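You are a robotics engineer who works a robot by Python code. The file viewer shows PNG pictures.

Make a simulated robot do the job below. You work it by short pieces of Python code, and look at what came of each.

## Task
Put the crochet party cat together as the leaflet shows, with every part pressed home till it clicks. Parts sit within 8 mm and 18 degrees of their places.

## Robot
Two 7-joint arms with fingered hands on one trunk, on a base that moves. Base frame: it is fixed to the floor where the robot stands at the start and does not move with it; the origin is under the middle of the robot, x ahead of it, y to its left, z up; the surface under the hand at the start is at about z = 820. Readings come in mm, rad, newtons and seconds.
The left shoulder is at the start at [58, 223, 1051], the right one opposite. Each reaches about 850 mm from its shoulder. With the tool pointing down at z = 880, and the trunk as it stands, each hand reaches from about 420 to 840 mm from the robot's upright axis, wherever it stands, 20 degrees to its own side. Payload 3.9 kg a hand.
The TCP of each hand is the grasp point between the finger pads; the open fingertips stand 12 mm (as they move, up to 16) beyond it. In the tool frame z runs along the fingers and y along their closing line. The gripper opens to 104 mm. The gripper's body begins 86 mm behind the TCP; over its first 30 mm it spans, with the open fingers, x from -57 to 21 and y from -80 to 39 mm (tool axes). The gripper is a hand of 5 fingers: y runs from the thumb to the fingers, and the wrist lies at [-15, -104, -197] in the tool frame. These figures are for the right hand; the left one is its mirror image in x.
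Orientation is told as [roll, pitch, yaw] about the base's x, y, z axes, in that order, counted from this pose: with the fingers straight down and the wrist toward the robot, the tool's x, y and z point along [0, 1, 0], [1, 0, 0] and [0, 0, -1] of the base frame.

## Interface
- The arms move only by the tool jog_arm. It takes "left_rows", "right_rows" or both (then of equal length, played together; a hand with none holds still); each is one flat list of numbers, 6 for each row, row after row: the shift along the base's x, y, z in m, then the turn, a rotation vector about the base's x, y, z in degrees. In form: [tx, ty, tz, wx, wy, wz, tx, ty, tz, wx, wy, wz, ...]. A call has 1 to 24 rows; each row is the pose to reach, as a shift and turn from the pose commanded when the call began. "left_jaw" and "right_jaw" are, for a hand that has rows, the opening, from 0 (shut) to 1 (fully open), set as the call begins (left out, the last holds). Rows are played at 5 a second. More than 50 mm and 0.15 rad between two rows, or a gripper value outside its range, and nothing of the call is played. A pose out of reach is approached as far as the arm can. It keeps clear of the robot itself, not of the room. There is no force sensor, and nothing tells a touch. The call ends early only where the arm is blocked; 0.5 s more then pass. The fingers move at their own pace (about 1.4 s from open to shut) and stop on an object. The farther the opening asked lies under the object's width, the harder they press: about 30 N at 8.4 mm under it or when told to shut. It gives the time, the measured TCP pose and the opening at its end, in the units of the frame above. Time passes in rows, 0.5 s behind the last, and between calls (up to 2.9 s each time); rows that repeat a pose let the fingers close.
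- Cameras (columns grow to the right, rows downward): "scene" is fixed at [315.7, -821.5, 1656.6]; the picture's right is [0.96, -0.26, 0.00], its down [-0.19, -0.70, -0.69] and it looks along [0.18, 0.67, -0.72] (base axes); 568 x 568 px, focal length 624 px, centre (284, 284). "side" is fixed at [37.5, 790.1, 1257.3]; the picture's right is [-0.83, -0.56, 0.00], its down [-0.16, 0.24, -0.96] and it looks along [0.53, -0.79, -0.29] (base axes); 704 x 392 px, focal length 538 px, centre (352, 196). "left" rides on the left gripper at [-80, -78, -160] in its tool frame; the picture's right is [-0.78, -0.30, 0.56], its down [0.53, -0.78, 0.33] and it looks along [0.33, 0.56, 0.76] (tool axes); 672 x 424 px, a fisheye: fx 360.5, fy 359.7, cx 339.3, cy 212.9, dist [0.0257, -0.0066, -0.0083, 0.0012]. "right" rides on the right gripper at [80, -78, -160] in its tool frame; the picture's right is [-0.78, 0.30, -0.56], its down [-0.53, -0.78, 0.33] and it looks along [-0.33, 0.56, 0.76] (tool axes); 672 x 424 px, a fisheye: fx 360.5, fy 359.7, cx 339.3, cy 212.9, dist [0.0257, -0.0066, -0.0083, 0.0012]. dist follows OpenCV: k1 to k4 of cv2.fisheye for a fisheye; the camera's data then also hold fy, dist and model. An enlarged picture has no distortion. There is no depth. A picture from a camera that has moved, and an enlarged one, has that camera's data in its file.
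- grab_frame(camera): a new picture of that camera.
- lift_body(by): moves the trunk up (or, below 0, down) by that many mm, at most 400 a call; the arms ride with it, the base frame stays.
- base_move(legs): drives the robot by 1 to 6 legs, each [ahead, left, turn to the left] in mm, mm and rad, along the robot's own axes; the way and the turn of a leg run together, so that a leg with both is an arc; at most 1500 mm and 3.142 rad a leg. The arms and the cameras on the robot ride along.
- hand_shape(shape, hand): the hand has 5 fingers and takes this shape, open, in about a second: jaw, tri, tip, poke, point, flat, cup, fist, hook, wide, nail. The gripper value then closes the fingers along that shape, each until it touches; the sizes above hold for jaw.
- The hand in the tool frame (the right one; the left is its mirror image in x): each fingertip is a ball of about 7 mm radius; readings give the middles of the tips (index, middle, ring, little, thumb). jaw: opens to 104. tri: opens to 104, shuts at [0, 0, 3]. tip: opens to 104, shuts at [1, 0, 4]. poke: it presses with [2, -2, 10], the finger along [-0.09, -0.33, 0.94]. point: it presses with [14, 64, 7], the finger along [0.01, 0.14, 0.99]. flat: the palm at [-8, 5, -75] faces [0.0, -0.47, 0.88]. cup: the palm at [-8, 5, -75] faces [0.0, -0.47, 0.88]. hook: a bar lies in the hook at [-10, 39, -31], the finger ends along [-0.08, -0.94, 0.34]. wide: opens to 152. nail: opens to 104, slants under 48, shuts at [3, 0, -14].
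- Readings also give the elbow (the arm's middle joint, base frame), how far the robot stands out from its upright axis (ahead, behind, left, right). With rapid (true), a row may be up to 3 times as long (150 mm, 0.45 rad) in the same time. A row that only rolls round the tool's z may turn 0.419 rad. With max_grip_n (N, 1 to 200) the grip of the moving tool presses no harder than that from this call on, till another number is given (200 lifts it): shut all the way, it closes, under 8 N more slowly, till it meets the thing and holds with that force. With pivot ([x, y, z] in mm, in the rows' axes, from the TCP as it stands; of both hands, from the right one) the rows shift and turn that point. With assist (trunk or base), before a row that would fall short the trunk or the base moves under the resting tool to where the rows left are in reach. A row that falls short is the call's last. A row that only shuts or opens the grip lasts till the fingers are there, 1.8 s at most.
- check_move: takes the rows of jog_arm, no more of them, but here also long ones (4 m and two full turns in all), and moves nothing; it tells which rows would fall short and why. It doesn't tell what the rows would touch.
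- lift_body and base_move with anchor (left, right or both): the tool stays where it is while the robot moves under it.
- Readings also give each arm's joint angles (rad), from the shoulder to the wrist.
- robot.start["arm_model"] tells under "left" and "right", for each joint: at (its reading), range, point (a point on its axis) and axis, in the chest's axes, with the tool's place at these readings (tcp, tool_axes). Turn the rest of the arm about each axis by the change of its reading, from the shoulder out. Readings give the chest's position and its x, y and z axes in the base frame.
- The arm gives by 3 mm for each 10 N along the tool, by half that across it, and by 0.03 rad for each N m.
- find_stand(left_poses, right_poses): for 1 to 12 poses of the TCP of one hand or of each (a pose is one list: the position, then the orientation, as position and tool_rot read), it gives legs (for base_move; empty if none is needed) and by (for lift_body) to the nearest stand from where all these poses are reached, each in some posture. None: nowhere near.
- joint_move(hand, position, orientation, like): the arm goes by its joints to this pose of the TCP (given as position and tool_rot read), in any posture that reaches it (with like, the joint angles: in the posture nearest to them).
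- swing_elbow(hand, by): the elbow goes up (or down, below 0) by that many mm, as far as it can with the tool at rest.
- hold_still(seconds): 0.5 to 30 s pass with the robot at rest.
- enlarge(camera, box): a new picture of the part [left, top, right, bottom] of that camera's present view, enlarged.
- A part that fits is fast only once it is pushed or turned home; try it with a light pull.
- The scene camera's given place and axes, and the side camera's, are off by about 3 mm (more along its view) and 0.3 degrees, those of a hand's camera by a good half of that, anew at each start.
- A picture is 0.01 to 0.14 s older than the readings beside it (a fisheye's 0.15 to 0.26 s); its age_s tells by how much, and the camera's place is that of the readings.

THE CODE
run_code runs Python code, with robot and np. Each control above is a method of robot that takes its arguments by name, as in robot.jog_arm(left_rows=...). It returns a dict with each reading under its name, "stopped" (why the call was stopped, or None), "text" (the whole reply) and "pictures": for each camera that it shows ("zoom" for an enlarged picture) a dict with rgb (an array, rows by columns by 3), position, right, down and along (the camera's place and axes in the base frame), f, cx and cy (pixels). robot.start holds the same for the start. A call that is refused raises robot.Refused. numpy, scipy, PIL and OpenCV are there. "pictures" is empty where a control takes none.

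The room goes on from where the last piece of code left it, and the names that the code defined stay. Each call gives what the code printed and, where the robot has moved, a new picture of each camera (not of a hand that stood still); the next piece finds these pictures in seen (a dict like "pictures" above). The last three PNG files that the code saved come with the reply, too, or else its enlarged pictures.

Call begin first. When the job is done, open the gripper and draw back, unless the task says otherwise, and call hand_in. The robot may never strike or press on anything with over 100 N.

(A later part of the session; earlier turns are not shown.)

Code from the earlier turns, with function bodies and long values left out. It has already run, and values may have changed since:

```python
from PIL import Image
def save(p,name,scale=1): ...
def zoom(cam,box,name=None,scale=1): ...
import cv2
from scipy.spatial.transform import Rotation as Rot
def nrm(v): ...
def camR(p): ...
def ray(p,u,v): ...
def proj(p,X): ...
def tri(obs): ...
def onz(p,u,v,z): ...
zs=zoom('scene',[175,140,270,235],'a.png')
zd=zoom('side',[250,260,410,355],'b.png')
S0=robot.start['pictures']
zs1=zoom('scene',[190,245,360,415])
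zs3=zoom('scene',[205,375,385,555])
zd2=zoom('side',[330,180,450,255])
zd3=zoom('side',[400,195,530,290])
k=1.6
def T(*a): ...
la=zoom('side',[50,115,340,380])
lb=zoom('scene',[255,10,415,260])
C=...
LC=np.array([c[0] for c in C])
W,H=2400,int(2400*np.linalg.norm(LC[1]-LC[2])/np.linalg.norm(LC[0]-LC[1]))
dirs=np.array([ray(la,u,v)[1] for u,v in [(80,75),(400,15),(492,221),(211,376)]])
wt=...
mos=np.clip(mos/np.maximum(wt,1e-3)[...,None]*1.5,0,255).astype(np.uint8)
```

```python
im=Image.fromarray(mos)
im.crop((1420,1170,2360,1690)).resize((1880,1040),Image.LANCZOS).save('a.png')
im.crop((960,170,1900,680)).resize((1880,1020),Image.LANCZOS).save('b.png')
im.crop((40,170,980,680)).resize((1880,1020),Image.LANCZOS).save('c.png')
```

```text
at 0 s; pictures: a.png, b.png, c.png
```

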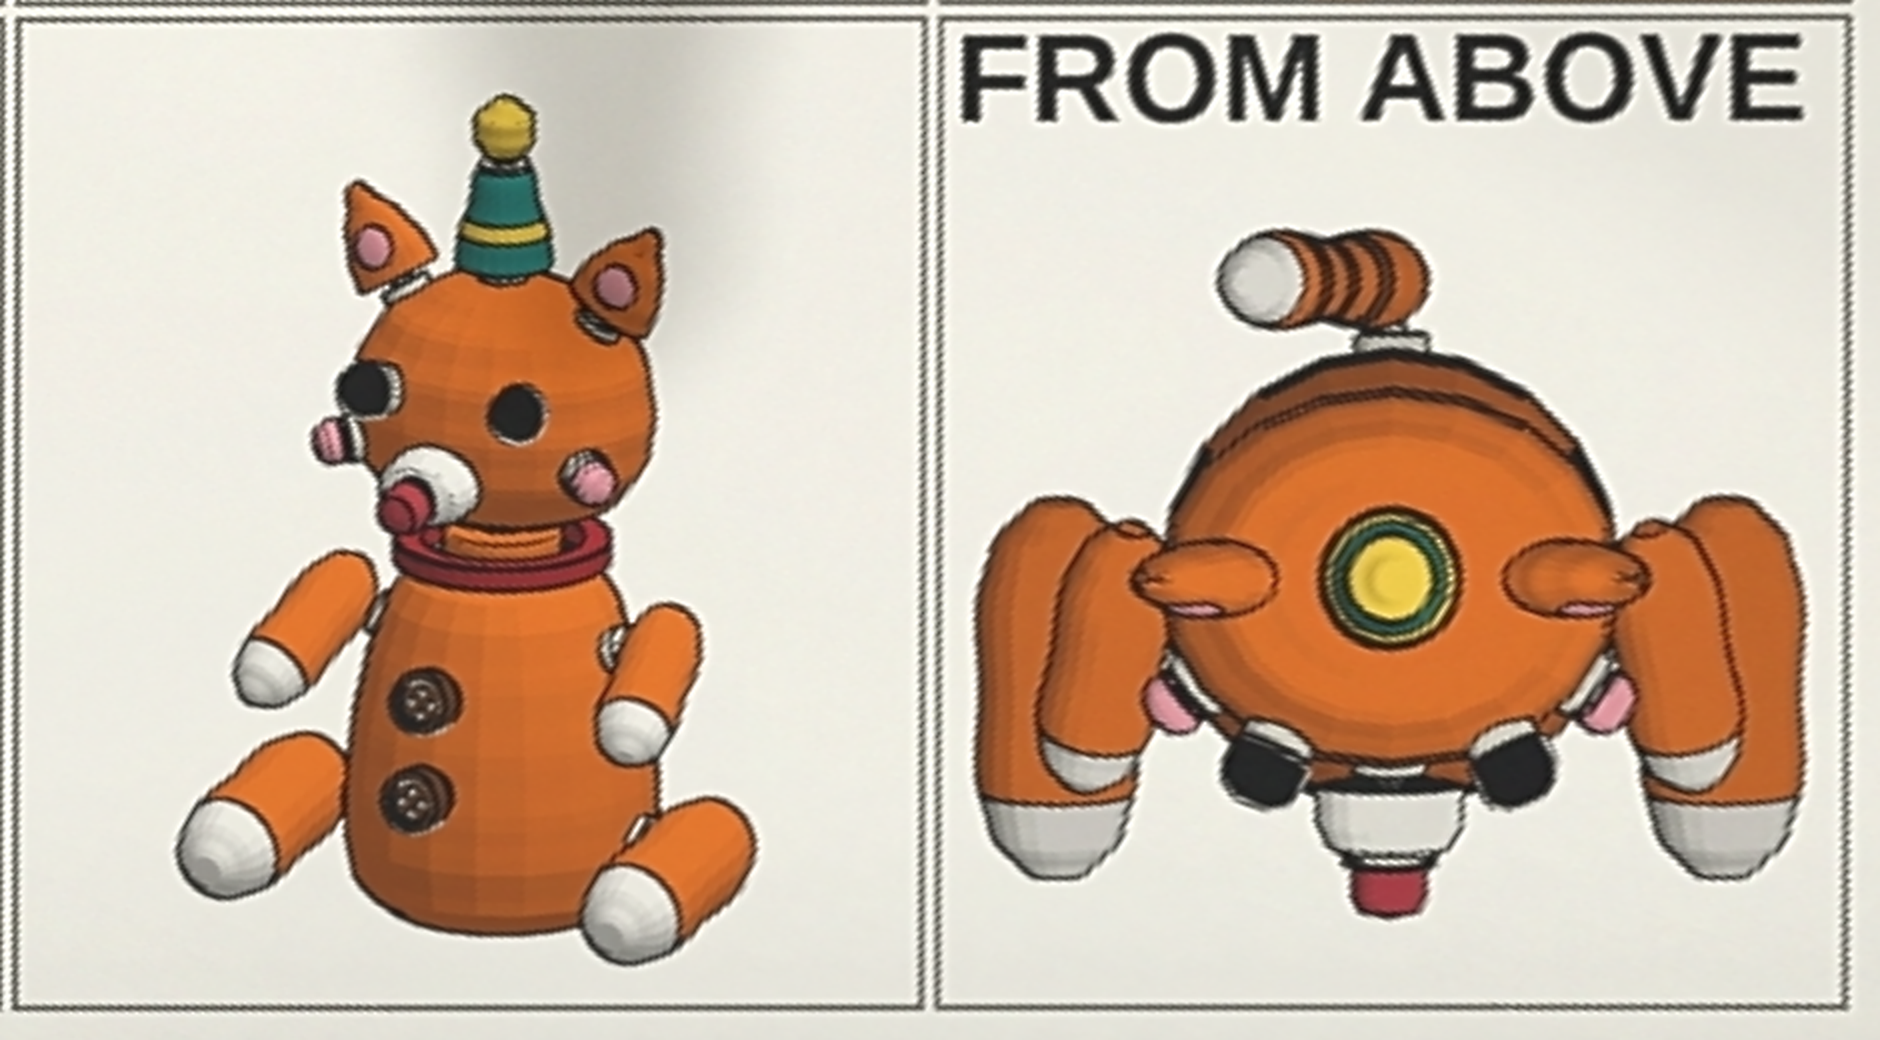

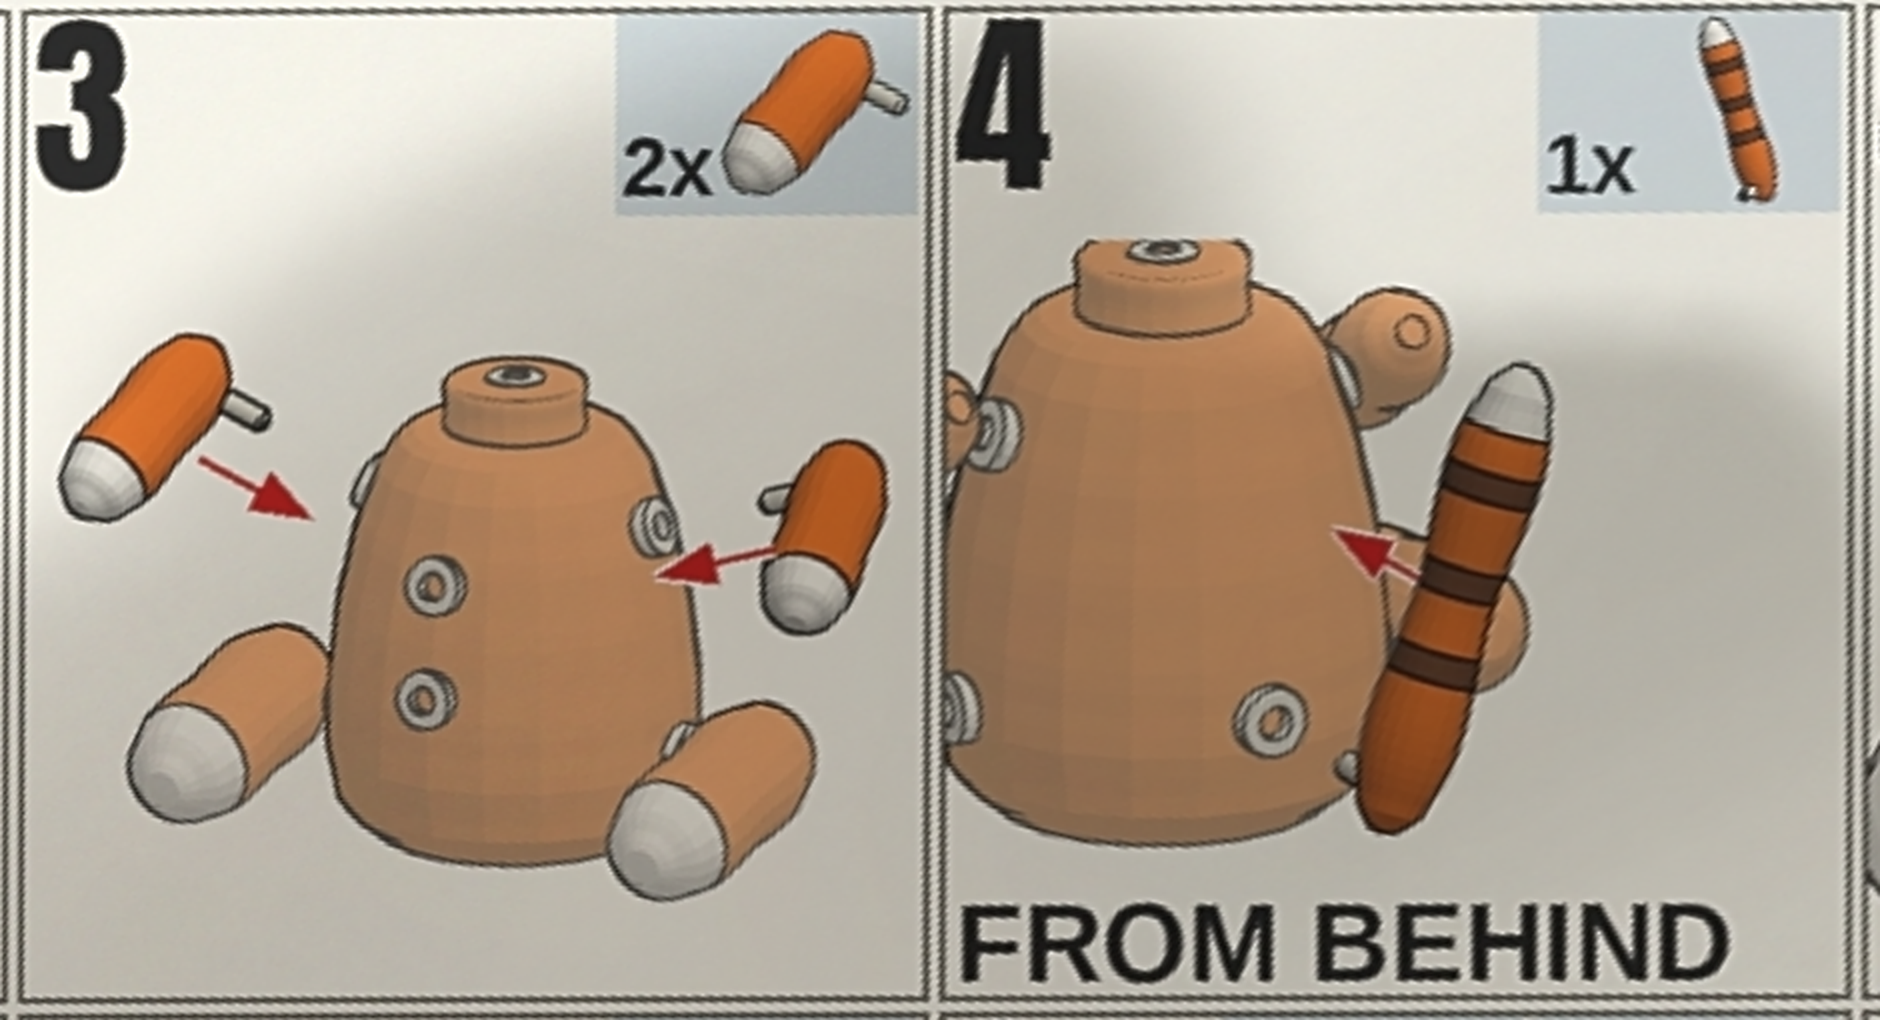

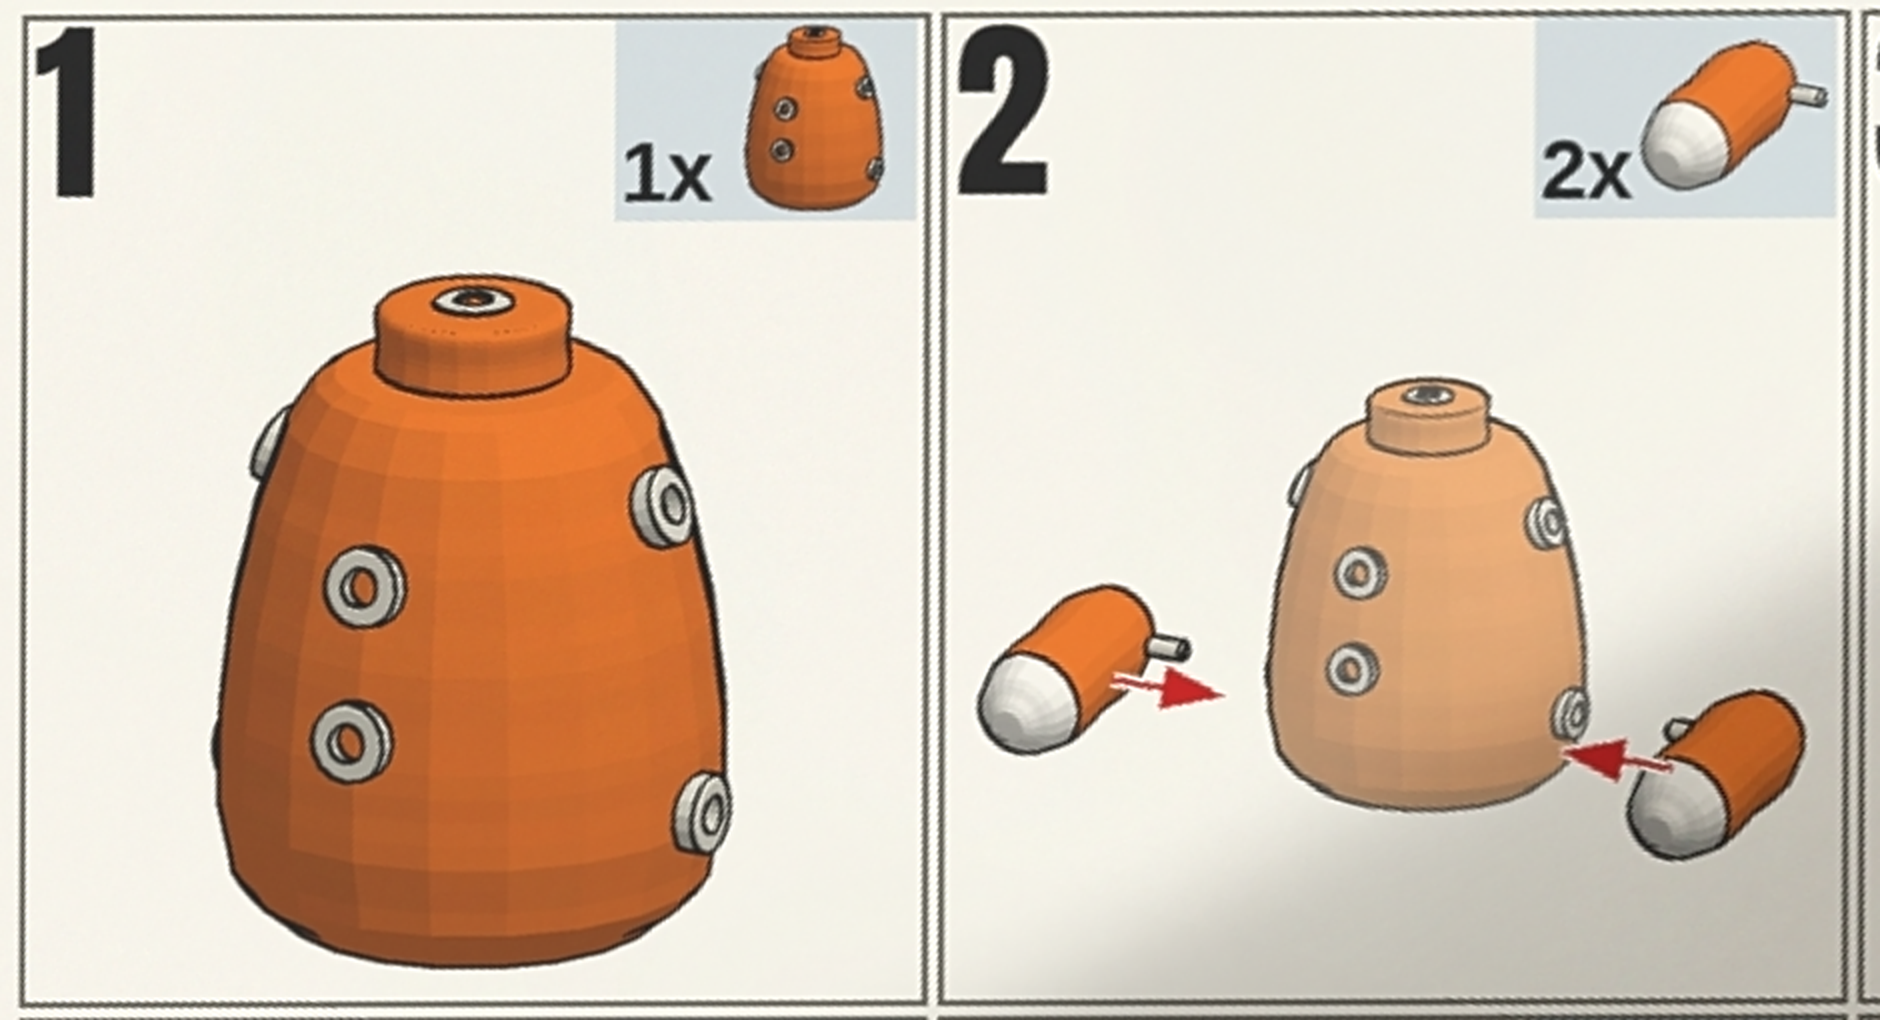

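```python
import time
R0=np.array([[0,1,0],[1,0,0],[0,0,-1.]])
def rpy2R(r): return Rot.from_euler('xyz',r).as_matrix()@R0
def R2rpy(R): return Rot.from_matrix(R@R0.T).as_euler('xyz')
def rv(axis,deg): return Rot.from_rotvec(nrm(axis)*np.radians(deg)).as_matrix()
EX,EY,EZ=np.eye(3)
st={k:v for k,v in robot.start.items() if k not in('pictures','text','arm_model')}
def upd(r):
    for k,v in r.items():
        if k not in('pictures',): st[k]=v
    if r.get('stopped'): print('STOPPED:',r['stopped'])
    return r
def meas(h): return np.array(st[h+'_position'],float),rpy2R(st[h+'_tool_rot'])
cmd={h:meas(h) for h in('left','right')}
def ang(Ra,Rb): return np.degrees(np.linalg.norm(Rot.from_matrix(Ra@Rb.T).as_rotvec()))
def show(h=None):
    for hh in ([h] if h else ['left','right']):
        p,R=meas(hh)
        print(hh,'p',p,'err',p-cmd[hh][0],'rerr',np.degrees(Rot.from_matrix(R@cmd[hh][1].T).as_rotvec()),'gap',st[hh+'_finger_gap'],'q',np.array(st[hh+'_joint angles']))
def interp(p0,Ra,p1,Rb,step=30,dstep=6,n=None):
    w=Rot.from_matrix(Rb@Ra.T).as_rotvec()
    if n is None: n=int(max(1,np.ceil(np.linalg.norm(p1-p0)/step),np.ceil(np.degrees(np.linalg.norm(w))/dstep)))
    return [(p0+(p1-p0)*t,Rot.from_rotvec(w*t).as_matrix()@Ra) for t in np.arange(1,n+1)/n]
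def rows_of(h,poses):
    p0,Ra=cmd[h];o=[]
    for p,R in poses: o+=list((p-p0)/1000)+list(np.degrees(Rot.from_matrix(R@Ra.T).as_rotvec()))
    return [float(x) for x in o]
def play(paths,jaw=None,**kw):
    n=max(len(v) for v in paths.values())
    paths={h:v+[v[-1]]*(n-len(v)) for h,v in paths.items()}
    for i in range(0,n,24):
        a={h+'_rows':rows_of(h,v[i:i+24]) for h,v in paths.items()}
        if jaw and i==0:
            for h,j in jaw.items(): a[h+'_jaw']=float(j)
        r=upd(robot.jog_arm(**a,**kw))
        for h,v in paths.items(): cmd[h]=v[i:i+24][-1]
        if r.get('stopped'):
            print(r['text'][:600]); raise RuntimeError('stopped')
    return r
def go(h,p=None,R=None,step=30,dstep=6,jaw=None,hold=0,**kw):
    p0,Ra=cmd[h]
    p=p0 if p is None else np.asarray(p,float); R=Ra if R is None else R
    ps=interp(p0,Ra,p,R,step,dstep); ps+=[ps[-1]]*hold
    return play({h:ps},jaw=None if jaw is None else {h:jaw},**kw)
def rel(h,d,**kw): return go(h,cmd[h][0]+np.asarray(d,float),**kw)
def chk(h,poses):
    r=robot.check_move(**{h+'_rows':rows_of(h,poses)}); return r['text']
r=upd(robot.hand_shape(shape='tip',hand='right')); print(r['text'])
r=go('right',jaw=0.15); print(r['text'])
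zoom('right',[250,150,480,295],'a.png')
zoom('scene',[110,150,290,330],'b.png')
```

```text
clock: 0.9
left_position: [459.9, 49.2, 1182.5]
left_tool_rot: [0.001, 0.002, -0.001]
left_finger_gap: 103.8
left_shape: jaw
left_fingertips: [[-6.3, 57.4, 2.9], [10.6, 58.9, 3.9], [27.9, 59.9, -0.1], [42.9, 57.4, -18.7], [-0.1, -59.6, 2.2]]
left_joint angles: [2.227, 0.332, -1.077, 1.587, 1.414, -2.011, 1.183]
left_elbow: [333.6, 312.9, 1207.9]
right_position: [340.4, -334.9, 1176.2]
right_tool_rot: [0.002, 0.001, 0.0]
right_finger_gap: 103.3
right_shape: tip
right_fingertips: [[0.1, 58.1, 3.3], [-9.2, -4.5, -41.3], [-24.9, -8.3, -49.4], [-35.8, -9.5, -56.0], [0.0, -59.2, 1.5]]
right_joint angles: [2.473, 1.22, -1.168, 1.937, 1.791, -2.011, 0.773]
right_elbow: [148.6, -524.3, 1145.5]
trunk travel left (down, up): [-175.0, 216.0]
robot x, y, heading: [-0.3, 1.6, -0.0]
stands out: [536.0, 424.0, 386.0, 598.0]
chest position: [19.0, -1.4, 1057.9]
chest axes: [[0.9858, 0.0002, -0.1677], [0.0, 1.0, 0.0014], [0.1677, -0.0014, 0.9858]]
clock: 4.0
left_position: [459.9, 49.2, 1182.5]
left_tool_rot: [0.001, 0.002, -0.001]
left_finger_gap: 103.8
left_shape: jaw
left_fingertips: [[-6.3, 57.4, 2.9], [10.6, 58.9, 3.9], [27.9, 59.9, -0.1], [42.9, 57.4, -18.7], [-0.1, -59.6, 2.2]]
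left_joint angles: [2.227, 0.332, -1.077, 1.587, 1.414, -2.011, 1.183]
left_elbow: [333.6, 312.9, 1207.9]
right_position: [339.8, -334.8, 1178.3]
right_tool_rot: [0.002, 0.001, 0.0]
right_finger_gap: 15.4
right_shape: tip
right_fingertips: [[-0.2, 14.0, 3.9], [-9.2, -3.9, -47.0], [-24.7, -7.4, -54.7], [-36.5, -7.9, -61.6], [-0.6, -15.7, 3.2]]
right_joint angles: [2.477, 1.215, -1.166, 1.932, 1.792, -2.016, 0.773]
right_elbow: [150.3, -524.1, 1148.8]
right joints allow a turn about the tool's z of: [0.349, -1.745]
trunk travel left (down, up): [-175.0, 216.0]
robot x, y, heading: [-0.3, 1.6, -0.0]
stands out: [536.0, 424.0, 386.0, 598.0]
chest position: [19.0, -1.4, 1057.9]
chest axes: [[0.9858, 0.0002, -0.1677], [0.0, 1.0, 0.0014], [0.1677, -0.0014, 0.9858]]
at 4 s; pictures: scene, right, side, a.png, b.png
```

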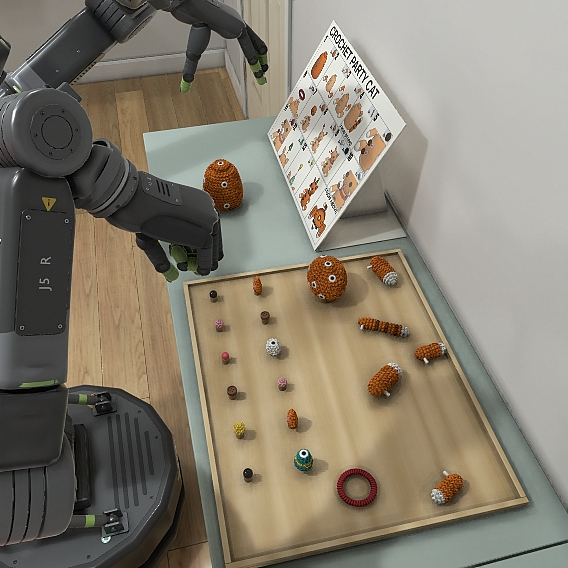

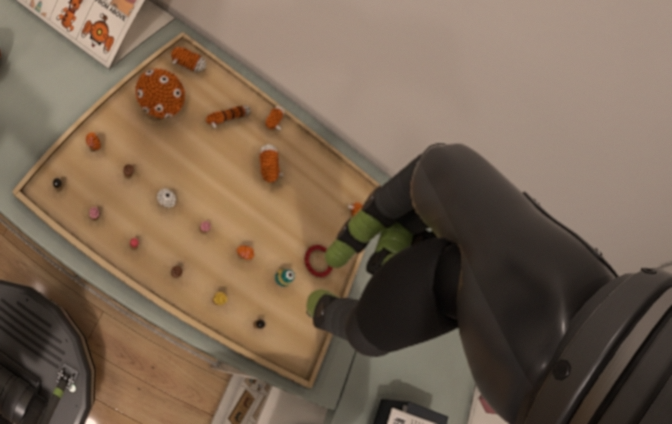

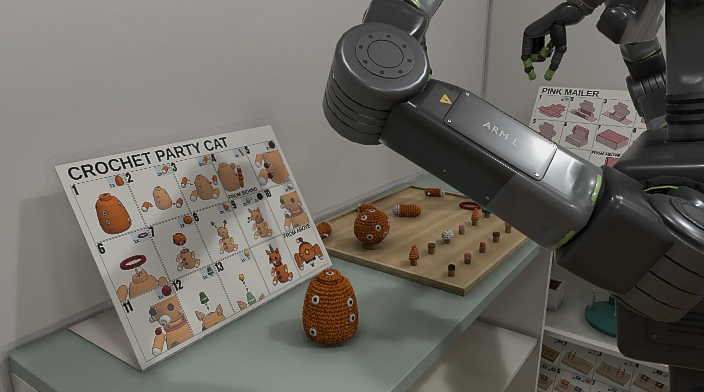

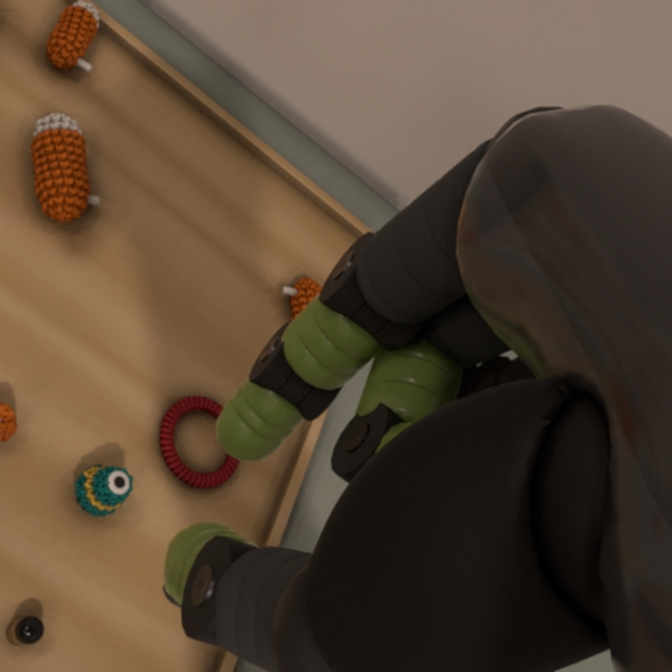

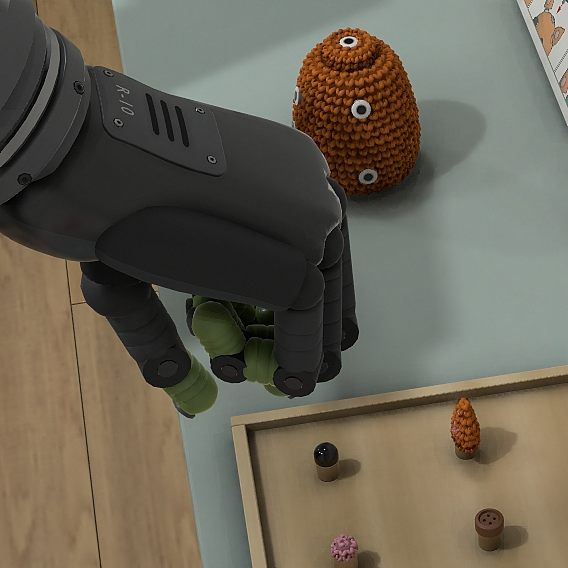

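```python
AM=robot.start['arm_model']
def chest():
    return np.array(st['chest position'],float),np.array(st['chest axes'],float).T
def _rod(a,t):
    K=np.array([[0,-a[2],a[1]],[a[2],0,-a[0]],[-a[1],a[0],0]]);return np.eye(3)+np.sin(t)*K+(1-np.cos(t))*K@K
_A={h:dict(at=np.array(m['at']),pt=np.array(m['point']),ax=np.array([nrm(a) for a in m['axis']]),tcp=np.array(m['tcp']),T=np.array(m['tool_axes']).T,rg=np.array(m['range'])) for h,m in AM.items()}
def fk(h,q,ch=None):
    m=_A[h];cp,cR=ch or chest();R=cR.copy();t=cp.copy();P=[];Ax=[]
    for i in range(7):
        P.append(R@m['pt'][i]+t);Ax.append(R@m['ax'][i])
        Ri=_rod(m['ax'][i],q[i]-m['at'][i]);t=t+R@(m['pt'][i]-Ri@m['pt'][i]);R=R@Ri
    return R@m['tcp']+t,R@m['T'],np.array(P),np.array(Ax)
def ik(h,p,R,q0,ch=None,it=60,center=0.0):
    m=_A[h];q=np.array(q0,float);lo,hi=m['rg'].T
    for k in range(it):
        pp,RR,P,Ax=fk(h,q,ch)
        e=np.r_[(p-pp)/300,Rot.from_matrix(R@RR.T).as_rotvec()]
        if np.linalg.norm(e)<1e-4 and (center==0 or k>25): break
        J=np.vstack([np.cross(Ax,pp-P).T/300,Ax.T])
        free=np.ones(7,bool)
        for _ in range(2):
            Jf=J*free;Ji=Jf.T@np.linalg.inv(Jf@Jf.T+1e-4*np.eye(6));dq=Ji@e
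            if center and k<25:
                u=(q-(lo+hi)/2)/((hi-lo)/2);dq+=(np.diag(free*1.)-Ji@Jf)@(-center*u**5)
            bad=((q<=lo)&(dq<0))|((q>=hi)&(dq>0))
            if not bad.any(): break
            free&=~bad
        q=np.clip(q+dq*min(1,0.5/np.abs(dq).max()),lo,hi)
    pp,RR,_,_=fk(h,q,ch)
    ok=np.linalg.norm(pp-p)<1 and ang(R,RR)<0.3
    return q,ok
def margin(h,q):
    lo,hi=_A[h]['rg'].T;return float(np.min(np.minimum(q-lo,hi-q)))
def iks(h,p,R,n=14,ch=None,seed=0):
    rs=np.random.RandomState(seed);lo,hi=_A[h]['rg'].T;o=[]
    for i in range(n):
        q0=np.array(st[h+'_joint angles']) if i==0 else lo+(hi-lo)*(0.15+0.7*rs.rand(7))
        q,ok=ik(h,np.asarray(p,float),R,q0,ch,center=0.8)
        if ok and not any(np.abs(q-x).max()<0.4 for x in o): o.append(q)
    return sorted(o,key=lambda q:-margin(h,q))
for h in('left','right'):
    p,R,P,Ax=fk(h,st[h+'_joint angles']);print(p,meas(h)[0],ang(R,meas(h)[1]));print(P)
sc=S0['scene']
for n,u,v,z in[('back edge',388,196,820),('back edge',560,515,820),('front',143,133,820),('front',212,565,820),('far left',270,117,820),('tray c',183,282,836),('tray c',400,249,836),('tray c',528,500,836),('tray c',228,567,836)]:
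    print(n,onz(sc,u,v,z))
for n,u,v in[('leg1',383,269),('leg2',385,380),('arm1',431,352),('arm2',447,487),('tail',384,327),('ring',357,486)]:
    print(n,onz(sc,u,v,838))
```

```text
[ 457.67   51.42 1185.28] [ 459.9   49.2 1182.5] 0.17221357615402935
[[  57.18  153.61 1051.82]
 [  57.18  223.11 1051.92]
 [ 139.21  255.19 1095.55]
 [ 331.24  313.25 1208.38]
 [ 349.55  238.52 1270.23]
 [ 353.13   66.22 1382.51]
 [ 386.24   66.24 1338.64]]
[ 338.32 -333.06 1180.8 ] [ 339.8 -334.8 1178.3] 0.15059612870085443
[[  57.17 -153.49 1051.9 ]
 [  57.19 -222.99 1051.91]
 [  82.48 -315.09 1074.92]
 [ 148.95 -523.6  1146.14]
 [ 181.32 -477.85 1227.56]
 [ 234.12 -348.14 1378.16]
 [ 267.17 -348.15 1334.16]]
back edge [808.75 140.63 820.  ]
back edge [ 775.16 -572.93  820.  ]
front [330.12 522.18 820.  ]
front [ 303.14 -512.81  820.  ]
far left [642.92 510.97 820.  ]
tray c [345.25 -13.32 836.  ]
tray c [760.79 -35.62 836.  ]
tray c [ 735.86 -547.67  836.  ]
tray c [ 322.5  -526.47  836.  ]
leg1 [708.33 -79.67 838.  ]
leg2 [ 619.89 -312.74  838.  ]
arm1 [ 713.31 -280.79  838.  ]
arm2 [ 636.5  -502.16  838.  ]
tail [ 658.53 -210.69  838.  ]
ring [ 516.87 -468.02  838.  ]
at 4 s; pictures: none, as the robot has not moved
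```

```python
from scipy import ndimage as ndi
from scipy.optimize import least_squares
SZ={'scene':(568,568),'side':(704,392),'left':(672,424),'right':(672,424)}
base={c:{k:v for k,v in S0[c].items() if k!='rgb'} for c in SZ}
mount={}
for h in('left','right'):
    p0=np.array(robot.start[h+'_position']);Rr=rpy2R(robot.start[h+'_tool_rot'])
    mount[h]=(Rr.T@(np.array(S0[h]['position'])-p0),Rr.T@camR(S0[h]))
    print(h,mount[h])
def nomcam(c):
    d=dict(base[c])
    if c in mount:
        p,R=meas(c);M=R@mount[c][1];d.update(position=p+R@mount[c][0],right=M[:,0],down=M[:,1],along=M[:,2])
    return d
corr={c:np.zeros(6) for c in SZ}   # in the frame of the main camera: shift mm, rotvec rad
def fix(z,cr=None):
    """picture with calibrated pose"""
    c=z['cam'];cr=corr[c] if cr is None else cr;M=z['M'];d=dict(z)
    Rw=M@Rot.from_rotvec(cr[3:]).as_matrix()@M.T;N=Rw@z['N0']
    d.update(position=z['p0']+M@cr[:3],right=N[:,0],down=N[:,1],along=N[:,2]);return d
def wrap(z,c):
    z=dict(z);z['cam']=c;z['M']=camR(nomcam(c));z['N0']=camR(z);z['p0']=np.array(z['position'],float)
    z['poses']={h:meas(h) for h in('left','right')}
    return fix(z)
def zat(c,X,half=25,maxz=6.5):
    n=nomcam(c);n=wrap(n,c);X=np.asarray(X,float)
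    if (X-n['position'])@n['along']<20: return None
    u,v=proj(n,X);W,H=SZ[c]
    if not(2<u<W-2 and 2<v<H-2): return None
    r=n['f']*half/np.linalg.norm(X-n['position'])
    if c=='side': rv_=max(r,H/2/maxz);ru=rv_*W/H
    else: ru=rv_=max(r,max(W,H)/2/maxz)
    ru=min(ru,W/2-1);rv_=min(rv_,H/2-1)
    u=np.clip(u,ru,W-ru);v=np.clip(v,rv_,H-rv_)
    z=robot.enlarge(camera=c,box=[int(u-ru),int(v-rv_),int(u+ru),int(v+rv_)])['pictures']['zoom']
    return wrap(z,c)
def ppm(z,X): return z['f']/((np.asarray(X)-z['position'])@z['along'])
def hole(z,X,win=7):
    u,v=proj(z,X);s=ppm(z,X);r=int((win+7)*s)
    im=z['rgb'];x0=max(0,int(u)-r);y0=max(0,int(v)-r);sub=im[y0:int(v)+r,x0:int(u)+r].astype(np.float32)
    if sub.size<300: return None
    sub=cv2.GaussianBlur(sub,(0,0),max(0.5,s*0.12));mn=sub.min(2);mx=sub.max(2)
    best=None
    for t in np.percentile(mn,99)*np.array([0.3,0.4,0.5,0.6]):
        lab,n=ndi.label(mn<t)
        for i,sl in enumerate(ndi.find_objects(lab)):
            m=lab==i+1;a=m.sum()/s/s
            if not(5<a<45): continue
            ys,xs=np.nonzero(m)
            if xs.min()==0 or ys.min()==0 or xs.max()==m.shape[1]-1 or ys.max()==m.shape[0]-1: continue
            cx,cy=xs.mean(),ys.mean();ev=np.linalg.eigvalsh(np.cov(xs,ys));maj=4*np.sqrt(ev[1])/s
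            fill=m.sum()/(4*np.pi*np.sqrt(max(ev[0]*ev[1],1e-6)))
            d=np.hypot(cx+x0-u,cy+y0-v)/s
            if d>win or not(4<maj<8) or fill<0.93: continue
            if np.median((mx-mn)[m])>30: continue
            sc_=abs(1-fill)*20+abs(maj-6)*0.5+d*0.05
            if best is None or sc_<best[0]: best=(sc_,cx+x0+0.5,cy+y0+0.5,maj,4*np.sqrt(ev[0])/s)
    return None if best is None else best[1:]
def tile(z,X,half=15,size=300,marks=(),lines=(),label='',gain=1.0,grid=False):
    u,v=proj(z,X);s=ppm(z,X);k=size/(2*half*s)
    A=np.array([[k,0,size/2-k*(u-0.5)-0.5],[0,k,size/2-k*(v-0.5)-0.5]])
    im=cv2.warpAffine(np.clip(z['rgb']*float(gain),0,255).astype(np.uint8),A,(size,size),flags=cv2.INTER_CUBIC)
    f=lambda q:(int(round((size/2+k*(q[0]-u)-0.5)*16)),int(round((size/2+k*(q[1]-v)-0.5)*16)))
    for L,col in lines:
        q=np.atleast_2d(proj(z,L));cv2.polylines(im,[np.array([f(x) for x in q],np.int32)],False,col,1,cv2.LINE_AA,4)
    for q,col in marks:
        q=proj(z,q) if len(q)==3 else q;cv2.circle(im,f(q),32,col,-1,cv2.LINE_AA,4)
    if grid:
        for t in range(0,size,50):
            cv2.line(im,(t,0),(t,5),(255,255,0),1);cv2.line(im,(0,t),(5,t),(255,255,0),1)
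    cv2.putText(im,label,(8,18),cv2.FONT_HERSHEY_SIMPLEX,0.5,(255,255,0),1,cv2.LINE_AA)
    t=dict(z);t.update(rgb=im,f=z['f']*k,cx=size/2+k*(z['cx']-u),cy=size/2+k*(z['cy']-v));t.pop('fy',None)
    return t
def mont(ts,name,cols=4):
    ims=[t['rgb'] for t in ts if t is not None];cols=min(cols,len(ims))
    while len(ims)%cols: ims.append(np.zeros_like(ims[0]))
    Image.fromarray(np.vstack([np.hstack(ims[i:i+cols]) for i in range(0,len(ims),cols)])).save(name)
FE={'neck':np.array([465,210.3,920.9]),'btnU':np.array([427.9,211.5,884.7]),'headtop':np.array([588.4,-104.9,906.2]),'muz':np.array([463.6,-208.2,855.8]),'hat':onz(zs3,498/1.6,396/1.6,874)}
print(FE)
OBS=[]
def collect(c,names,win=8):
    ts=[]
    for n in names:
        z=zat(c,FE[n])
        if z is None: continue
        hh=hole(z,FE[n],win)
        if hh is not None: OBS.append((n,{k:v for k,v in z.items() if k!='rgb'},hh[0],hh[1]))
        ts.append(tile(z,FE[n],14,200,marks=[] if hh is None else [(hh[:2],(0,255,0))],label=c+' '+n))
    return ts
ts=collect('scene',FE)+collect('side',FE)+collect('right',FE)+collect('left',FE)
mont(ts,'a.png',6)
z=zat('right',FE['muz']);print({k:v for k,v in z.items() if k!='rgb'})
```

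```text
left (array([ -78.62,  -79.64, -160.22]), array([[-0.78,  0.53,  0.33],
       [-0.3 , -0.78,  0.56],
       [ 0.56,  0.33,  0.76]]))
right (array([  78.06,  -78.56, -159.04]), array([[-0.78, -0.54, -0.33],
       [ 0.3 , -0.78,  0.56],
       [-0.56,  0.33,  0.76]]))
{'neck': array([465. , 210.3, 920.9]), 'btnU': array([427.9, 211.5, 884.7]), 'headtop': array([ 588.4, -104.9,  906.2]), 'muz': array([ 463.6, -208.2,  855.8]), 'hat': array([ 453.28, -419.61,  874.  ])}
{'position': array([ 263.3, -256.1, 1338.8]), 'right': array([ 0.3 , -0.78,  0.55]), 'down': array([-0.78, -0.54, -0.33]), 'along': array([ 0.55, -0.33, -0.76]), 'f': 1794.9, 'cx': 1320.6, 'cy': 437.7, 'age_s': 0.228, 'cam': 'right', 'M': array([[ 0.3 , -0.78,  0.55],
       [-0.78, -0.54, -0.33],
       [ 0.56, -0.33, -0.76]]), 'N0': array([[ 0.3 , -0.78,  0.55],
       [-0.78, -0.54, -0.33],
       [ 0.55, -0.33, -0.76]]), 'p0': array([ 263.3, -256.1, 1338.8]), 'poses': {'left': (array([ 459.9,   49.2, 1182.5]), array([[ 0.,  1., -0.],
       [ 1., -0.,  0.],
       [ 0., -0., -1.]])), 'right': (array([ 339.8, -334.8, 1178.3]), array([[ 0.,  1., -0.],
       [ 1.,  0.,  0.],
       [ 0., -0., -1.]]))}}
at 4 s; pictures: a.png
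```

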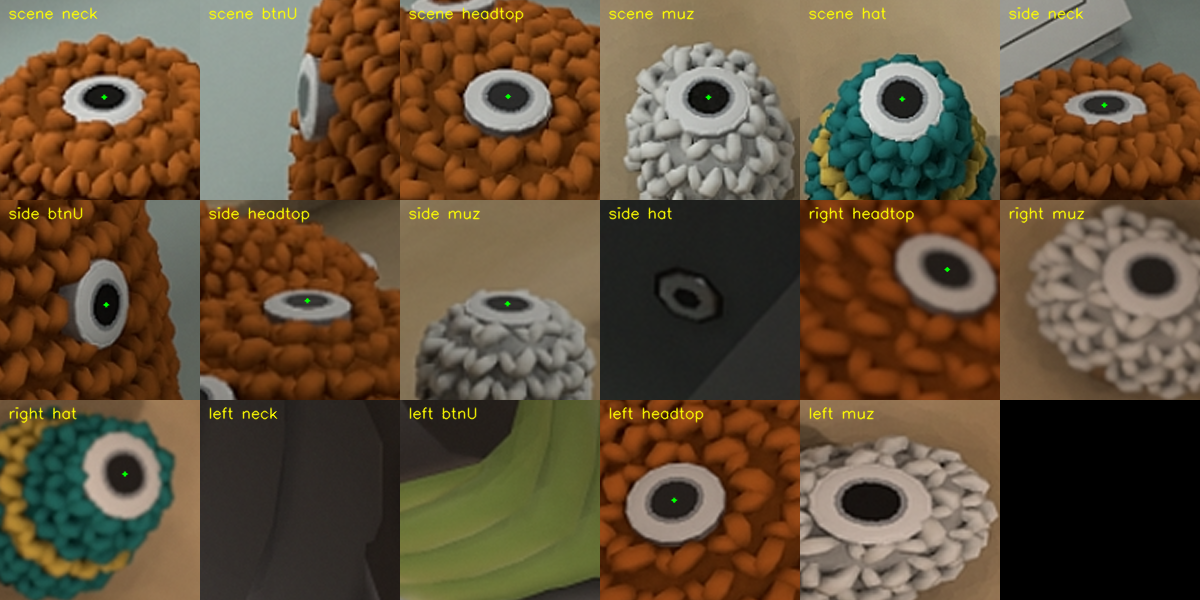

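```python
def Rd(r,p,y): return rpy2R(np.radians([r,p,y]))
LOG=[]
def logcam(h):
    z=robot.grab_frame(camera=h)['pictures'][h];p,R=meas(h)
    LOG.append((h,cmd[h],(p,R),(np.array(z['position']),camR(z)),np.array(st[h+'_joint angles']),chest()))
    pf,Rf,_,_=fk(h,st[h+'_joint angles'])
    print(h,'cam-tcp',R.T@(np.array(z['position'])-p),'tcp-cmd',p-cmd[h][0],'fk-tcp',pf-p,'rot',np.degrees(Rot.from_matrix(R@cmd[h][1].T).as_rotvec()),'q',np.array(st[h+'_joint angles']))
poses=[([470,-330,1020],Rd(0,0,0)),([520,-330,1000],Rd(0,-20,0)),([520,-280,1000],Rd(25,0,0)),([500,-330,1000],Rd(0,0,35))]
print(chk('right',[(np.array(p,float),R) for p,R in poses]))
ts=[]
for p,R in poses:
    go('right',p,R,hold=2);logcam('right')
    ts+=collect('right',['headtop','muz','hat'],win=10)
mont(ts,'a.png',6)
```

```text
every row is in reach
right fingertips at the last pose, as now bent (base frame): [[510.0, -322.0, 997.0], [500.0, -339.0, 1048.0], [507.0, -354.0, 1056.0], [513.0, -364.0, 1063.0], [485.0, -339.0, 998.0]]
right cam-tcp [  79.22  -77.16 -161.16] tcp-cmd [-0.6 -1.2  1.6] fk-tcp [-1.82  1.57  2.96] rot [ 0.11  0.06 -0.  ] q [ 2.09  1.28 -1.39  2.02  1.45 -1.51  0.73]
right cam-tcp [  78.7   -78.22 -158.61] tcp-cmd [0.1 1.6 2.1] fk-tcp [-3.    0.21  1.65] rot [-0.05 -0.05  0.09] q [ 1.94  1.38 -1.43  2.16  1.06 -1.14  0.88]
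right cam-tcp [  78.37  -76.79 -160.64] tcp-cmd [-0.1  0.8  1.7] fk-tcp [-2.26  0.65 -0.26] rot [-0.19 -0.    0.17] q [ 1.9   1.26 -1.38  1.87  1.63 -1.13  0.79]
right cam-tcp [  78.93  -78.38 -161.19] tcp-cmd [-1.4  0.5  1.1] fk-tcp [-2.2   1.4   0.64] rot [-0.08 -0.19 -0.05] q [ 1.9   1.26 -1.31  1.77  1.75 -1.32 -0.06]
at 12 s; pictures: scene, right, side, a.png
```

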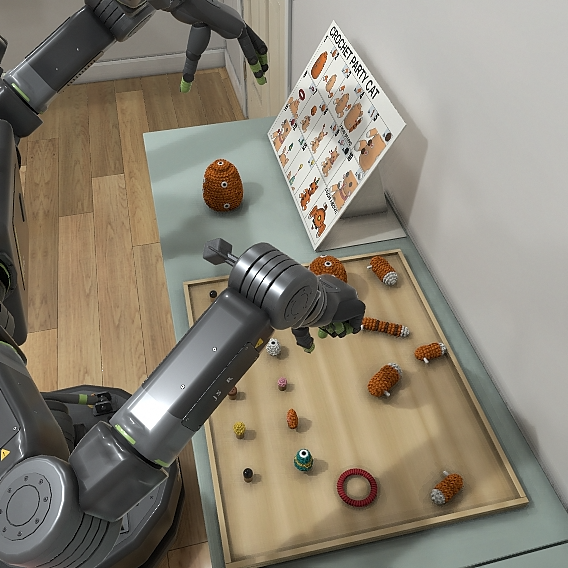

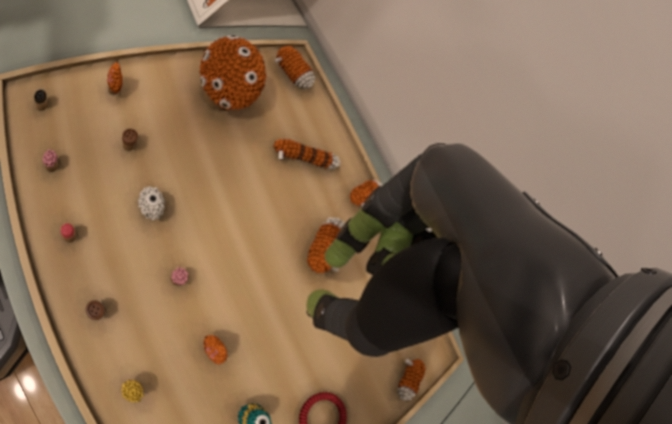

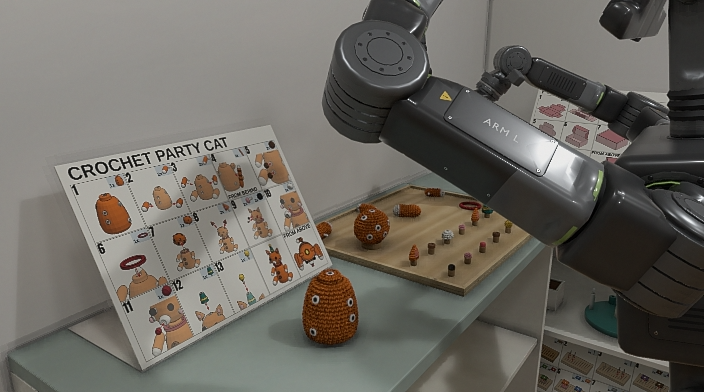

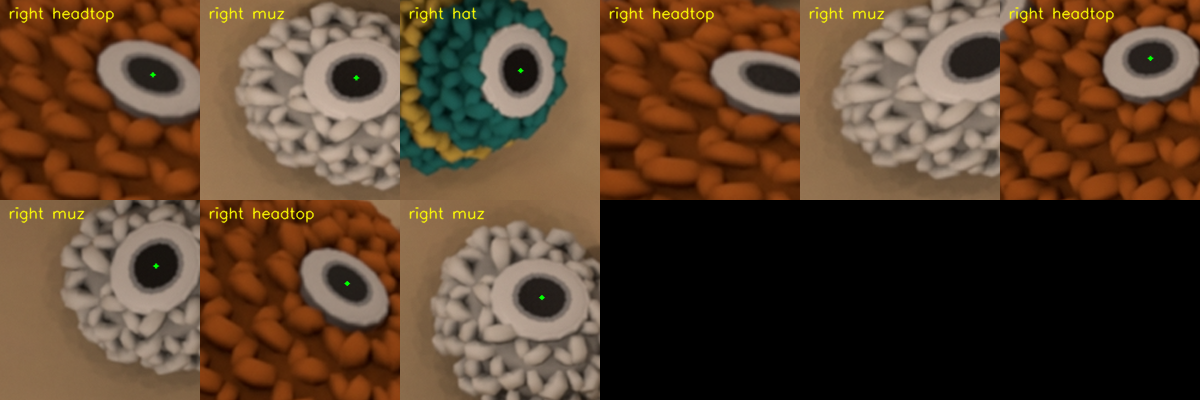

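```python
def Kof(z): return np.array([[z['f'],0,z['cx']-0.5],[0,z.get('fy',z['f']),z['cy']-0.5],[0,0,1.]])
def aim(z,X,half=20,size=400,up=None):
    X=np.asarray(X,float);a=X-z['position'];d=np.linalg.norm(a);a=a/d
    if up is None: up=EZ if abs(a[2])<0.93 else EX
    r=nrm(np.cross(a,up));dn=np.cross(a,r);N=np.stack([r,dn,a],1)
    t={k:v for k,v in z.items() if k not in('fy',)};t.update(f=size/2/half*d,cx=size/2,cy=size/2,right=r,down=dn,along=a)
    Hm=Kof(t)@N.T@camR(z)@np.linalg.inv(Kof(z))
    src=z['rgb']
    t['rgb']=cv2.warpPerspective(src,Hm,(size,size),flags=cv2.INTER_CUBIC)
    t['N0']=z['N0']@camR(z).T@N
    return t
def draw(t,marks=(),lines=(),label='',gain=1.0,grid=0):
    im=np.clip(t['rgb']*float(gain),0,255).astype(np.uint8).copy()
    f=lambda q:(int(np.clip(round((q[0]-0.5)*16),-1e6,1e6)),int(np.clip(round((q[1]-0.5)*16),-1e6,1e6)))
    for L,col in lines:
        q=np.atleast_2d(proj(t,L));cv2.polylines(im,[np.array([f(x) for x in q],np.int32)],False,col,1,cv2.LINE_AA,4)
    for q,col in marks:
        q=proj(t,q) if len(q)==3 else q;cv2.circle(im,f(q),28,col,-1,cv2.LINE_AA,4)
    if grid:
        for s in range(grid,im.shape[0],grid):
            cv2.line(im,(s,im.shape[0]-6),(s,im.shape[0]),(255,255,0),1);cv2.line(im,(0,s),(5,s),(255,255,0),1)
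    cv2.putText(im,label,(8,18),cv2.FONT_HERSHEY_SIMPLEX,0.5,(255,255,0),1,cv2.LINE_AA)
    return dict(t,rgb=im)
def look(c,X,half=20,size=400,up=None):
    z=zat(c,X,half*1.45)
    return None if z is None else aim(z,X,half,size,up)
def collect(c,names,win=12):
    ts=[]
    for n in names:
        z=look(c,FE[n],20,240)
        if z is None: continue
        hh=hole(z,FE[n],win)
        if hh is not None: OBS.append((n,dict({k:v for k,v in z.items() if k!='rgb'},cmd=dict(cmd)),hh[0],hh[1]))
        ts.append(draw(z,marks=[] if hh is None else [(hh[:2],(0,255,0))],label=c+' '+n))
    return ts
def bundle(OBS,apply=True,verbose=True):
    names=sorted({o[0] for o in OBS});cams=list(SZ)
    def un(x): return {c:x[6*i:6*i+6]*np.array([1,1,1,.001,.001,.001]) for i,c in enumerate(cams)},{n:x[24+3*i:27+3*i] for i,n in enumerate(names)}
    def res(x,raw=False):
        cr,F=un(x);r=[]
        for n,z,u,v in OBS:
            zz=fix(z,cr[z['cam']]);e=(proj(zz,F[n])-[u,v])/ppm(zz,F[n])
            r+=list(e if raw else e/(0.15 if z['cam'] in('scene','side') else 0.6))
        if raw: return np.array(r).reshape(-1,2)
        for i,c in enumerate(cams):
            s=1 if c in('scene','side') else 0.6
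            r+=list(x[6*i:6*i+6]/(np.array([3,3,5,5,5,5])*s))
        return r
    x0=np.r_[np.zeros(24),np.concatenate([FE[n] for n in names])]
    s=least_squares(res,x0,loss='soft_l1',f_scale=2);cr,F=un(s.x)
    sd=np.sqrt(np.diag(np.linalg.inv(s.jac.T@s.jac)))
    if verbose:
        for i,c in enumerate(cams): print(c,cr[c][:3],np.degrees(cr[c][3:]),'sd',sd[6*i:6*i+3])
        for i,n in enumerate(names): print(n,F[n],'sd',sd[24+3*i:27+3*i])
        rr=res(s.x,True)
        for c in cams:
            e=np.array([r for r,o in zip(rr,OBS) if o[1]['cam']==c]); print(c,len(e),'rms',np.sqrt((e**2).mean()) if len(e) else None,'max',np.abs(e).max() if len(e) else None)
    if apply: corr.update(cr);FE.update(F)
bundle(OBS)
print(chest())
```

```text
code14:52: RuntimeWarning: invalid value encountered in sqrt
  sd=np.sqrt(np.diag(np.linalg.inv(s.jac.T@s.jac)))
scene [-0.51  1.2  -8.63] [-0.06  0.16 -0.04] sd [2.49 2.59 3.22]
side [-1.19 -0.83 -2.26] [ 0.07 -0.04 -0.06] sd [2.48 2.59 3.91]
left [ 1.52 -2.38 -3.38] [ 0.16  0.15 -0.06] sd [1.7  1.58 3.06]
right [-2.24  2.78  0.87] [-0.18 -0.02  0.03] sd [0.97 1.01 1.36]
btnU [380.5  283.06 931.31] sd [nan nan nan]
hat [ 455.25 -422.51  869.46] sd [0.89 0.97 1.55]
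headtop [ 591.56 -108.48  906.87] sd [0.93 1.04 1.49]
muz [ 466.   -212.46  855.93] sd [0.86 0.93 1.57]
neck [467.26 209.02 920.69] sd [1.17 1.83 1.54]
scene 4 rms 0.022689120502236777 max 0.04225528203341529
side 4 rms 0.008780084920788559 max 0.016888376698932082
left 1 rms 0.1938506303597949 max 0.22426114010311526
right 9 rms 0.3081565880426853 max 0.6493549250468237
(array([  17. ,   -1.4, 1060.3]), array([[ 0.99,  0.  ,  0.16],
       [ 0.  ,  1.  , -0.  ],
       [-0.16,  0.  ,  0.99]]))
at 12 s; pictures: none, as the robot has not moved
```

```python
FE['btnU']=np.array([430,210,884.7])
def oncyl(z,u,v,c,r):
    o,d=ray(z,u,v);o2=o[:2]-c[:2];a=d[:2]@d[:2];b=o2@d[:2];t=(-b-np.sqrt(max(0,b*b-a*(o2@o2-r*r))))/a;return o+t*d
zs_=wrap(zs,'scene');zd_=wrap(zd,'side');c=FE['neck']
FE['armL']=oncyl(zs_,296,267,c,35);FE['legL']=oncyl(zs_,309.5,395,c,43)
FE['armR']=oncyl(zd_,291,163,c,35);FE['legR']=oncyl(zd_,281,297,c,43);FE['btnD']=oncyl(zd_,446,240,c,41)
def onsph(z,u,v,c,r):
    o,d=ray(z,u,v);b=(o-c)@d;return o+d*(-b-np.sqrt(max(0,b*b-((o-c)@(o-c)-r*r))))
hc=FE['headtop']-[0,0,37];a=wrap(zs1,'scene');b=wrap(zd2,'side')
for n,z,u,v in[('hearL',a,760,177),('heyeL',a,663,211),('hchkL',a,701,276),('hearR',b,345,315),('heyeR',b,463,400),('hchkR',b,393,478),('hmuz',b,521,455)]:
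    FE[n]=onsph(z,u/1.6,v/1.6,hc,39)
for n in FE: print(n,FE[n])
NR={'armL':[0,-1,.3],'legL':[0,-1,0],'armR':[0,1,.3],'legR':[0,1,0],'btnU':[-1,0,0],'btnD':[-1,0,0],'neck':EZ,'headtop':EZ,'muz':EZ,'hat':EZ}
for n in FE:
    if n not in NR: NR[n]=FE[n]-hc
def vis(c,names=None,mx=0.25):
    o=wrap(nomcam(c),c)['position']
    return [n for n in (names or FE) if nrm(NR[n])@nrm(o-FE[n])>mx]
OBS[:]=[o for o in OBS if o[1]['cam'] in('left','right')]
ts=collect('scene',vis('scene'),6)+collect('side',vis('side'),6);mont(ts,'b.png',7)
poses=[([470,250,1060],Rd(0,0,0)),([450,260,1000],Rd(0,-25,0)),([460,300,1010],Rd(-35,0,0)),([480,230,1010],Rd(0,-10,-40))]
print(chk('left',[(np.array(p,float),R) for p,R in poses]))
ts=[]
for p,R in poses:
    go('left',p,R,hold=2);logcam('left')
    ts+=collect('left',vis('left',mx=0.4),win=8)
mont(ts,'a.png',7)
```

```text
neck [467.26 209.02 920.69]
btnU [430.  210.  884.7]
headtop [ 591.56 -108.48  906.87]
muz [ 466.   -212.46  855.93]
hat [ 455.25 -422.51  869.46]
armL [466.34 174.03 892.77]
legL [466.12 166.03 844.09]
armR [468.32 244.   892.59]
legR [467.73 252.02 844.12]
btnD [426.27 209.95 859.85]
hearL [ 590.37 -135.42  898.05]
heyeL [ 560.76 -128.31  883.24]
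hchkL [ 570.7  -140.55  862.28]
hearR [594.14 -81.78 898.18]
heyeR [562.46 -85.33 881.61]
hchkR [575.03 -73.96 862.41]
hmuz [554.03 -99.16 864.84]
every row is in reach
left fingertips at the last pose, as now bent (base frame): [[519.0, 190.0, 1018.0], [531.0, 202.0, 1018.0], [542.0, 215.0, 1022.0], [547.0, 231.0, 1040.0], [434.0, 268.0, 999.0]]
left cam-tcp [ -80.42  -76.74 -159.83] tcp-cmd [-1.7  0.5  1.9] fk-tcp [ 0.02  1.52 -1.25] rot [ 0.06  0.11 -0.06] q [ 2.11  1.05 -1.34  2.02  1.46 -1.63  0.94]
left cam-tcp [ -80.26  -78.27 -161.48] tcp-cmd [-1.4  2.7  0.4] fk-tcp [-1.21  1.25  0.41] rot [ 0.   -0.15  0.06] q [ 1.9   1.39 -1.39  2.51  0.88 -1.3   1.21]
left cam-tcp [ -78.88  -77.45 -160.45] tcp-cmd [-0.2  2.3  1.2] fk-tcp [-1.99  3.77  0.16] rot [-0.18 -0.29  0.34] q [ 1.84  1.51 -1.34  1.99  1.85 -1.03  0.7 ]
left cam-tcp [ -79.63  -76.76 -160.52] tcp-cmd [-1.3  2.4  1. ] fk-tcp [0.03 1.31 0.75] rot [-0.02 -0.02  0.06] q [ 1.92  1.25 -1.35  2.02  1.71 -1.08  0.14]
at 21 s; pictures: scene, left, side, b.png, a.png
```

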